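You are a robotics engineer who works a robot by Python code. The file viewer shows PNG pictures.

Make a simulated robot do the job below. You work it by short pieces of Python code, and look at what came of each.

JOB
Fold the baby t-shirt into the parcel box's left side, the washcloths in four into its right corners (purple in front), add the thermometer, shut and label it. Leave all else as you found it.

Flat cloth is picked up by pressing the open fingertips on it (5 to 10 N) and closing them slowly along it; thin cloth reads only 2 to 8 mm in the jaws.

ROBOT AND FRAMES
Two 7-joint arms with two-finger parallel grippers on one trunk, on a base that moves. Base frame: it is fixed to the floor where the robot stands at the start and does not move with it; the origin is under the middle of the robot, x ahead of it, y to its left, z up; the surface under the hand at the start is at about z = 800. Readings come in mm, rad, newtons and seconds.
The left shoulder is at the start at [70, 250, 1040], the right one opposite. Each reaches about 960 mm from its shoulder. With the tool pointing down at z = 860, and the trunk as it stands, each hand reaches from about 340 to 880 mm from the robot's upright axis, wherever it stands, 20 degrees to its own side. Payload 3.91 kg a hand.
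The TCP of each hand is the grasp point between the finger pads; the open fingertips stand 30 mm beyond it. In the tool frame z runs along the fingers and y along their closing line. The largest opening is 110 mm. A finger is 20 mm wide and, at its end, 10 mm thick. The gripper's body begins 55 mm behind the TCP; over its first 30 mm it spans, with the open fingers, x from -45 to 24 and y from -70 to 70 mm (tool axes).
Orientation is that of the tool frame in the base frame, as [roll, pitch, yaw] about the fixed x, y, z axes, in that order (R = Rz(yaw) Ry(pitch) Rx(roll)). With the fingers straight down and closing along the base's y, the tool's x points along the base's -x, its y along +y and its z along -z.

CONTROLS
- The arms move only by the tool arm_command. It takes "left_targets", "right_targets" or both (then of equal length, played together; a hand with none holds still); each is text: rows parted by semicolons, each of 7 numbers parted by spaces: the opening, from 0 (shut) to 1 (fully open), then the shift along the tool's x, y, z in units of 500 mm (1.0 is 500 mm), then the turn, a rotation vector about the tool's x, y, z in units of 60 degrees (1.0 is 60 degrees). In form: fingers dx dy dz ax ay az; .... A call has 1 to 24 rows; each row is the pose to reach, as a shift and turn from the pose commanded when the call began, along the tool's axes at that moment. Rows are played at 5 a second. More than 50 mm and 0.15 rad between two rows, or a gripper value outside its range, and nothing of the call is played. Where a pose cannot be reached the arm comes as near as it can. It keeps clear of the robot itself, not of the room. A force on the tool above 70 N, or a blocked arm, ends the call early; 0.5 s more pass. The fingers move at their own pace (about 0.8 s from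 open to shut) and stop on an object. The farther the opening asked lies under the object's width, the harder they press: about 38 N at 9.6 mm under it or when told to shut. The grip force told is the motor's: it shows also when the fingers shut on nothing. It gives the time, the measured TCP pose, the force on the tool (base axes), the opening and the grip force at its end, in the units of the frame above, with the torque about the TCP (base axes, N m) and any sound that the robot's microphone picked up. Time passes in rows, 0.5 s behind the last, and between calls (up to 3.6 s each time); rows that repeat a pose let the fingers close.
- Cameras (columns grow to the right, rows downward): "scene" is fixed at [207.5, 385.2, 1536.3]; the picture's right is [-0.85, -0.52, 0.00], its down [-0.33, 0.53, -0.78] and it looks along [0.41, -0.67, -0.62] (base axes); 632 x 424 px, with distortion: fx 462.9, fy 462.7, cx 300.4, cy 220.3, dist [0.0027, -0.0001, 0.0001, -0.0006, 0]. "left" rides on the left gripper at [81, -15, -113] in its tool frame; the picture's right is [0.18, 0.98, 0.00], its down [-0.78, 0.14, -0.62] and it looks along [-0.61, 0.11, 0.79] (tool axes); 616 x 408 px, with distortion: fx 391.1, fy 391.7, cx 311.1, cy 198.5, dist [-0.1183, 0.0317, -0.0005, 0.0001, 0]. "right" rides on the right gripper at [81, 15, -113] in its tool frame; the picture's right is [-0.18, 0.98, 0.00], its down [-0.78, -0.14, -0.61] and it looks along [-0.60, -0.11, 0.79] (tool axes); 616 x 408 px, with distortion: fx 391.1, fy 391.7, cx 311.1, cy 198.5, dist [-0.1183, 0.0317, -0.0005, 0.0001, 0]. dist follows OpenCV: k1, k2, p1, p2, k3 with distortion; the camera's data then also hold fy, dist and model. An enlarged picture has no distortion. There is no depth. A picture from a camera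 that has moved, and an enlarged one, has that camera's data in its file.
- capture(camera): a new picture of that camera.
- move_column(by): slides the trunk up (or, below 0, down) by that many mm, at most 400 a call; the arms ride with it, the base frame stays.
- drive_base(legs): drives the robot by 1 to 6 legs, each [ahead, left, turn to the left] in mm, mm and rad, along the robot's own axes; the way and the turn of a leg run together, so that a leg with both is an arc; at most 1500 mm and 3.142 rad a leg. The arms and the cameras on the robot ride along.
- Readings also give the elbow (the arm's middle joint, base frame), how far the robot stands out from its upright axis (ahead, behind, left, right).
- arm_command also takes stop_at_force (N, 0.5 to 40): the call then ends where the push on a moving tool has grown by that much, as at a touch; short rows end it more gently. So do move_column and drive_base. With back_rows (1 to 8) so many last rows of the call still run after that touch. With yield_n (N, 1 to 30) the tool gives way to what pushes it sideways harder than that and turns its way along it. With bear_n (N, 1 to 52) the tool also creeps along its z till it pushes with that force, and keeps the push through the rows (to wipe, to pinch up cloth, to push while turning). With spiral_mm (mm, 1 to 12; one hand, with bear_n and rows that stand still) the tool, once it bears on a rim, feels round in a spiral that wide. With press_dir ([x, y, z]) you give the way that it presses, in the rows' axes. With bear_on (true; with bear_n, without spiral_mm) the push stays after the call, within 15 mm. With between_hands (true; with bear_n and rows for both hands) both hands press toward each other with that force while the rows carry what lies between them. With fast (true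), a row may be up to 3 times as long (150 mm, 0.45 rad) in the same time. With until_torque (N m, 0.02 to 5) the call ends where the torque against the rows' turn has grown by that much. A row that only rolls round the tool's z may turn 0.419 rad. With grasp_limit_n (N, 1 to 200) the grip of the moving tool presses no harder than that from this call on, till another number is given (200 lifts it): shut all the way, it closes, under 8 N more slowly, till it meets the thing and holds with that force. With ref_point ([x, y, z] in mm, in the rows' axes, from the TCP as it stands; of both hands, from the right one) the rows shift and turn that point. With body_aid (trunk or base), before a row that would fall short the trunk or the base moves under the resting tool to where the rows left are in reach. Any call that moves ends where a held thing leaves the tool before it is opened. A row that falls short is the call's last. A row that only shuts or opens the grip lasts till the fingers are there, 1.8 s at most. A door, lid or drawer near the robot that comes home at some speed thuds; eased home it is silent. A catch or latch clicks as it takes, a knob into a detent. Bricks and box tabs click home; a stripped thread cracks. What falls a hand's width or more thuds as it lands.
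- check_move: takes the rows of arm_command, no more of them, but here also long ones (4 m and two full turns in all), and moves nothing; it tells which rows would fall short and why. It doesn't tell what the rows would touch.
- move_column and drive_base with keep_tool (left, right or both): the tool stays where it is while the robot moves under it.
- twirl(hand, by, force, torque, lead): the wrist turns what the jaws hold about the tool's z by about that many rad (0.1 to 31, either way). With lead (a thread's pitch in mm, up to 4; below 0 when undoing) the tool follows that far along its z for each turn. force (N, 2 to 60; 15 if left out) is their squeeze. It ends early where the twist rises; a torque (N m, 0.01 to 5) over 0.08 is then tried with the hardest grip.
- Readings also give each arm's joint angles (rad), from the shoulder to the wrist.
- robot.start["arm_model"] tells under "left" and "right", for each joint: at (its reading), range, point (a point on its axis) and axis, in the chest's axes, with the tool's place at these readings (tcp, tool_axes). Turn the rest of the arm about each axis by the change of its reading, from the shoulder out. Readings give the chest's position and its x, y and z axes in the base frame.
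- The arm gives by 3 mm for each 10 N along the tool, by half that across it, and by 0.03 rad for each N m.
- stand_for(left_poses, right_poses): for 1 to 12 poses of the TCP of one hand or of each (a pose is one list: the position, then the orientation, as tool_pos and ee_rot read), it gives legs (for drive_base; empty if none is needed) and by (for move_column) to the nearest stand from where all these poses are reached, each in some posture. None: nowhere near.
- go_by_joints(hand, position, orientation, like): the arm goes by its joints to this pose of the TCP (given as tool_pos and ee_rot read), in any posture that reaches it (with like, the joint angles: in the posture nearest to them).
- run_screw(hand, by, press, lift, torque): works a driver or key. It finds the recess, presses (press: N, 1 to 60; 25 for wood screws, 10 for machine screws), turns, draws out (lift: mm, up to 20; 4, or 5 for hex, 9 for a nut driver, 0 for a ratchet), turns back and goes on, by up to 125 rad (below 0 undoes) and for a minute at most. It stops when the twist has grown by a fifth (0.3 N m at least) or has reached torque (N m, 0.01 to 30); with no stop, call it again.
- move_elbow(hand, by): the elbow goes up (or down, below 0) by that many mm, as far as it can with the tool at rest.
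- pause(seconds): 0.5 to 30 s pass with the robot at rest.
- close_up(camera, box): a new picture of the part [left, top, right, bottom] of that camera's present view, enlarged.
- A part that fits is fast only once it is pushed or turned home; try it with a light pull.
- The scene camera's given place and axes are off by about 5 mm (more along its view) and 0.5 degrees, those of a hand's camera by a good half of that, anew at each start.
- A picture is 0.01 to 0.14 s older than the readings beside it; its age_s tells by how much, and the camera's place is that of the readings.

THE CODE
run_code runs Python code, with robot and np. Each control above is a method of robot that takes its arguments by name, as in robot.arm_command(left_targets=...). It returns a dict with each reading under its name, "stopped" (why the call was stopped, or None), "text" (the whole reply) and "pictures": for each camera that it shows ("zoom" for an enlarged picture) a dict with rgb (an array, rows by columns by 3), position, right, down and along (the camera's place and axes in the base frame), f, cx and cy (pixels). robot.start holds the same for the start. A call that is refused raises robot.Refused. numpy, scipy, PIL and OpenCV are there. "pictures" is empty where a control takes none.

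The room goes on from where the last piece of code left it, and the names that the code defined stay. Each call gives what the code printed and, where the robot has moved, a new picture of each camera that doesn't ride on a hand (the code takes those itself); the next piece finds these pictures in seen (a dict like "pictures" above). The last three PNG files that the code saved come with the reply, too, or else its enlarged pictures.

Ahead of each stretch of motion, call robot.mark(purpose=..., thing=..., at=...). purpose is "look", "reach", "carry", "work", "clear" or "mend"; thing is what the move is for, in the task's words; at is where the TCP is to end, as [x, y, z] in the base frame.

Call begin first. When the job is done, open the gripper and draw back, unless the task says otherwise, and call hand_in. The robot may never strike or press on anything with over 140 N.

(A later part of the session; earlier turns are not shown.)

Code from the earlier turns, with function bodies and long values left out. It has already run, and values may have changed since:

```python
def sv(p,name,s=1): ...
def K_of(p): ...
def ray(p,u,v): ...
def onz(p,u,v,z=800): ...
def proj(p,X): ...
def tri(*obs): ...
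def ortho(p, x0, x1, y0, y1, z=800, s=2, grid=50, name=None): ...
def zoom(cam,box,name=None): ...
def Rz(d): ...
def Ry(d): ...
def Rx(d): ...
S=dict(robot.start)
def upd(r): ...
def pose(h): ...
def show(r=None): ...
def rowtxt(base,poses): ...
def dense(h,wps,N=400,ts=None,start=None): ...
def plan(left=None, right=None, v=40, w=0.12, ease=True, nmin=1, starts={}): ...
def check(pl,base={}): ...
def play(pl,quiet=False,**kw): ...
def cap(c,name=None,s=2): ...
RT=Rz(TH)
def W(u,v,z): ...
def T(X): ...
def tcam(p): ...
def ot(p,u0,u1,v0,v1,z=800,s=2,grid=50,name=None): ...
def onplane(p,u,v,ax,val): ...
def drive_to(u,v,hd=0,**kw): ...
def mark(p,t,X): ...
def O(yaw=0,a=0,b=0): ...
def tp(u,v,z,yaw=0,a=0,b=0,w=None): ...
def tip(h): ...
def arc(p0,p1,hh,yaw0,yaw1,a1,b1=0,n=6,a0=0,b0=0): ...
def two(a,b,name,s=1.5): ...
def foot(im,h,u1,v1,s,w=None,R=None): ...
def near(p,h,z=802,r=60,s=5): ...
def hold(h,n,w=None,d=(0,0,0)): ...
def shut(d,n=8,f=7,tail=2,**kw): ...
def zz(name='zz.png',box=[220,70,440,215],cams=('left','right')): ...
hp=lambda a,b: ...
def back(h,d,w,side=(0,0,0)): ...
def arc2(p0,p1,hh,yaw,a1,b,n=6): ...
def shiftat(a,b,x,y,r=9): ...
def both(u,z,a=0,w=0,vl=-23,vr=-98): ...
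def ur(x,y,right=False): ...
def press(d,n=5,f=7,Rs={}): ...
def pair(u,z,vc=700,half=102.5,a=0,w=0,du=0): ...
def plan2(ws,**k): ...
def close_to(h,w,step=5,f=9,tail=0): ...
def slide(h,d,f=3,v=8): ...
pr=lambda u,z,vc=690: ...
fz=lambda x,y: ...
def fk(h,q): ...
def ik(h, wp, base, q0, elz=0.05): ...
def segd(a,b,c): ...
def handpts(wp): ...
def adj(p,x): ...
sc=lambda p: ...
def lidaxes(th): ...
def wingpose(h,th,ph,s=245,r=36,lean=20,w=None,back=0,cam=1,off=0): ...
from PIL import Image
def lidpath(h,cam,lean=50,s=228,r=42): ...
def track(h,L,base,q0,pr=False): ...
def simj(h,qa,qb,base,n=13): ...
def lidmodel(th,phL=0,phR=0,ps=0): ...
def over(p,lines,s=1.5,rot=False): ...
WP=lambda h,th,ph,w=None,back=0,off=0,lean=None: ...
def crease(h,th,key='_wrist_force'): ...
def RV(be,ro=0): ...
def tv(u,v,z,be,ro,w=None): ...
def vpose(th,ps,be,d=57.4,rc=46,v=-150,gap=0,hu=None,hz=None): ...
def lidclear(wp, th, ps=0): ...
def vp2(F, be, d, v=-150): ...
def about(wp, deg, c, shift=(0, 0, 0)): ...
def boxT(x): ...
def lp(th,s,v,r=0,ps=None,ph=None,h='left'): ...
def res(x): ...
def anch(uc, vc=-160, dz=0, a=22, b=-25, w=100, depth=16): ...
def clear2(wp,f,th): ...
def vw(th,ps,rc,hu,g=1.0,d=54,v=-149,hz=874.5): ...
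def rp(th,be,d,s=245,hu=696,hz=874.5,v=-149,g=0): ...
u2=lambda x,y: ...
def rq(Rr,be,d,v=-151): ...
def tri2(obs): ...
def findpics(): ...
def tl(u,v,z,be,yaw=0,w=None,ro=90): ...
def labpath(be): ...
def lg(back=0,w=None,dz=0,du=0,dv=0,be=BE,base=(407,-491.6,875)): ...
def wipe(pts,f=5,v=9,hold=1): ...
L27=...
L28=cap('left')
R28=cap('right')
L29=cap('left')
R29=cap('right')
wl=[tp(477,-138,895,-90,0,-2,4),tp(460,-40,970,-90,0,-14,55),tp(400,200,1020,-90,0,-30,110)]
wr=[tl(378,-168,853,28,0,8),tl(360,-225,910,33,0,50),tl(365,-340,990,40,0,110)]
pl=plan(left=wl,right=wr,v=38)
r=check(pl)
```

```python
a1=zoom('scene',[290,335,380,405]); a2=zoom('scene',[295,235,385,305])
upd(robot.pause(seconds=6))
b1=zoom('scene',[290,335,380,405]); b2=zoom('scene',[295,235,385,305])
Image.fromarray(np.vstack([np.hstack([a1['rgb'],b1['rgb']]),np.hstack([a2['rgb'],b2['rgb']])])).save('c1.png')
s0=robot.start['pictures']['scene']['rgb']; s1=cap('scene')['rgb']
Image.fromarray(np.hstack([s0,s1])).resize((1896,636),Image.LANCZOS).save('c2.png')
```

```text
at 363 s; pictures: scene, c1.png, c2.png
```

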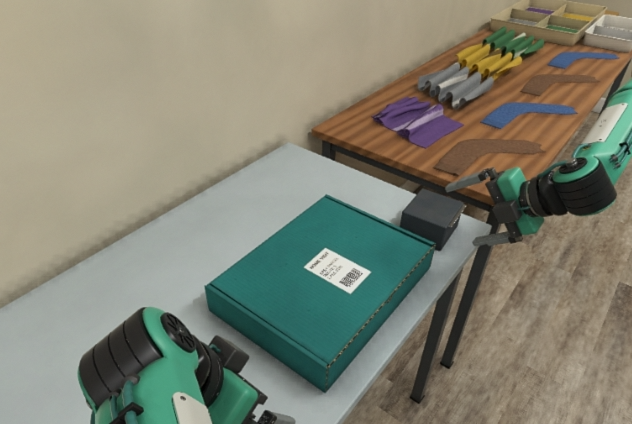

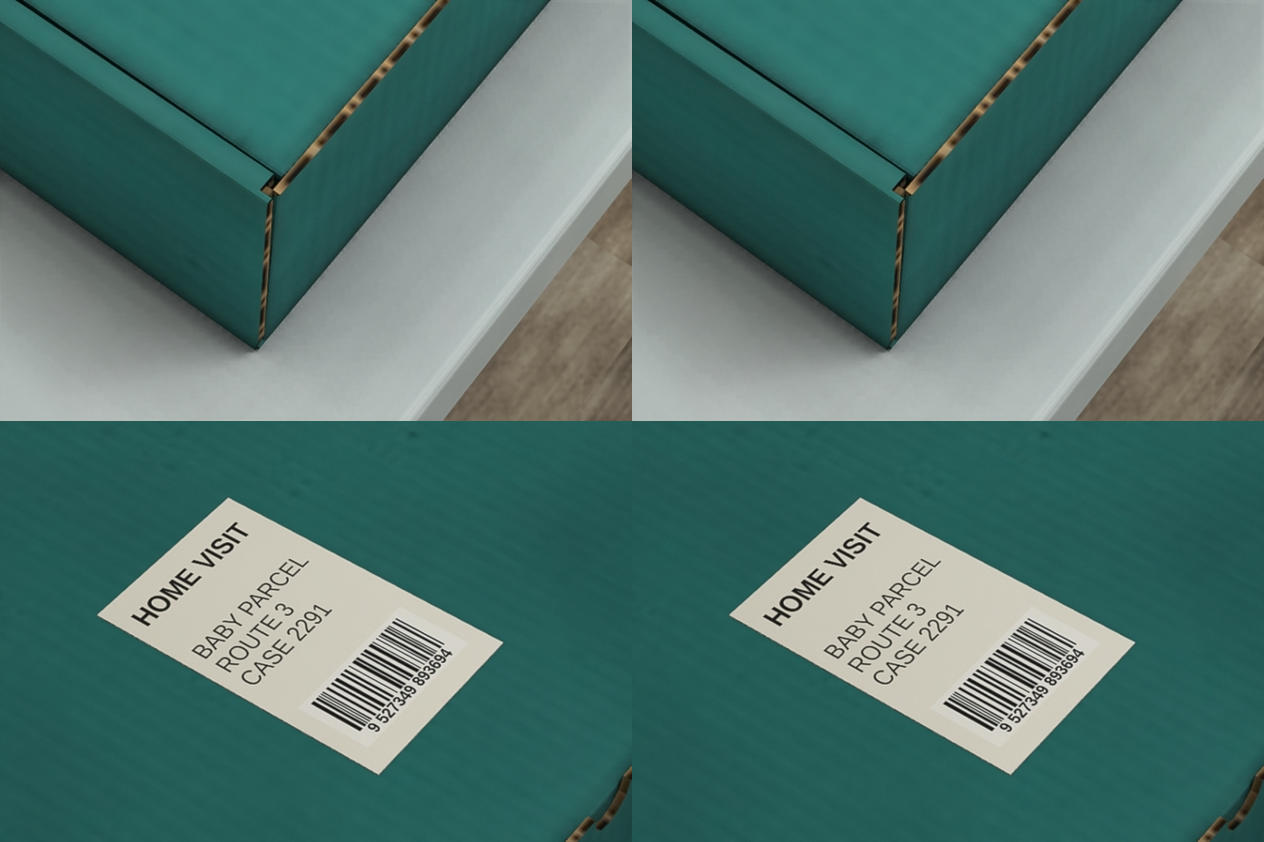

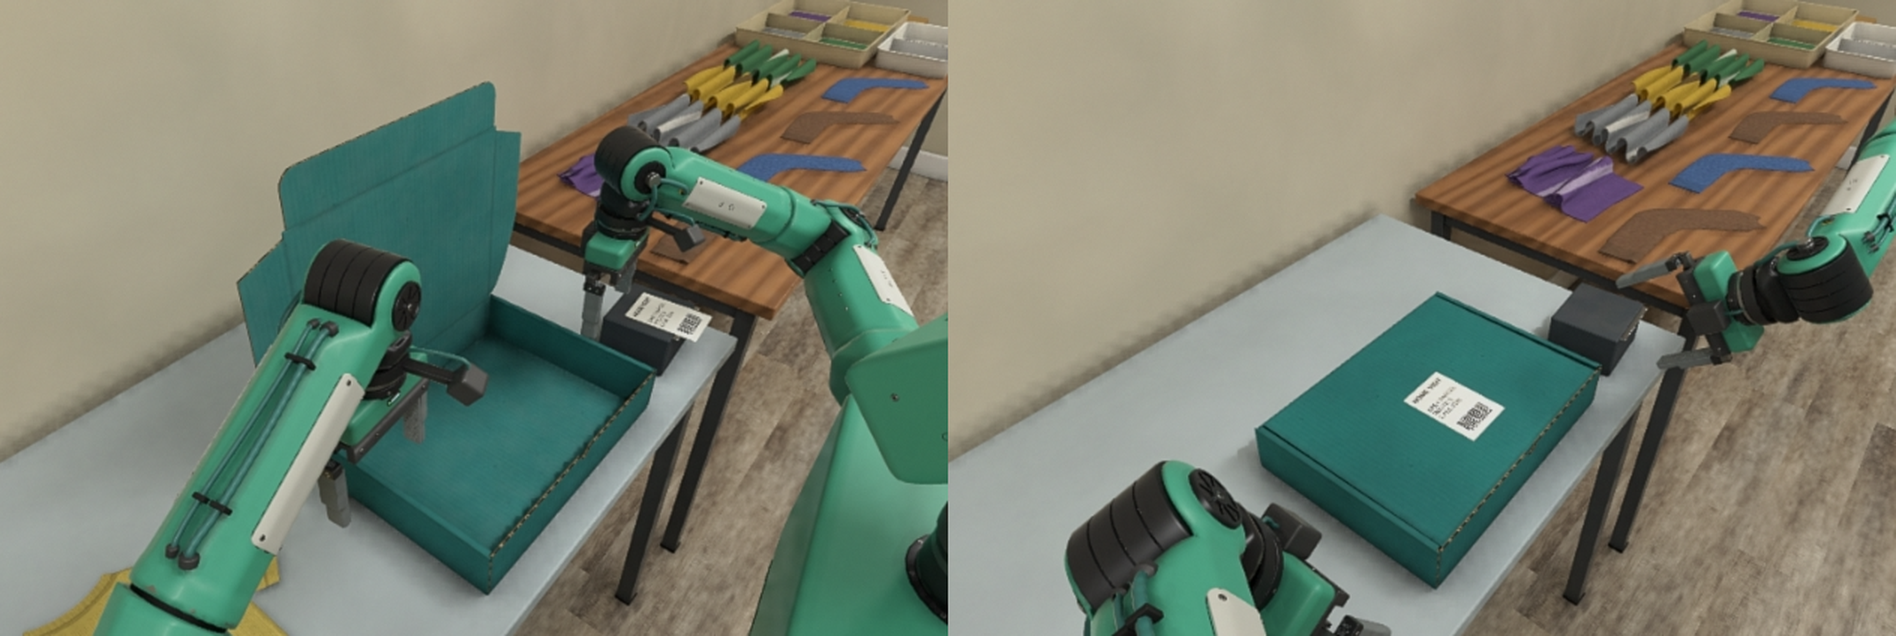

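Request:
hand_in()

```text
Handed in.
```

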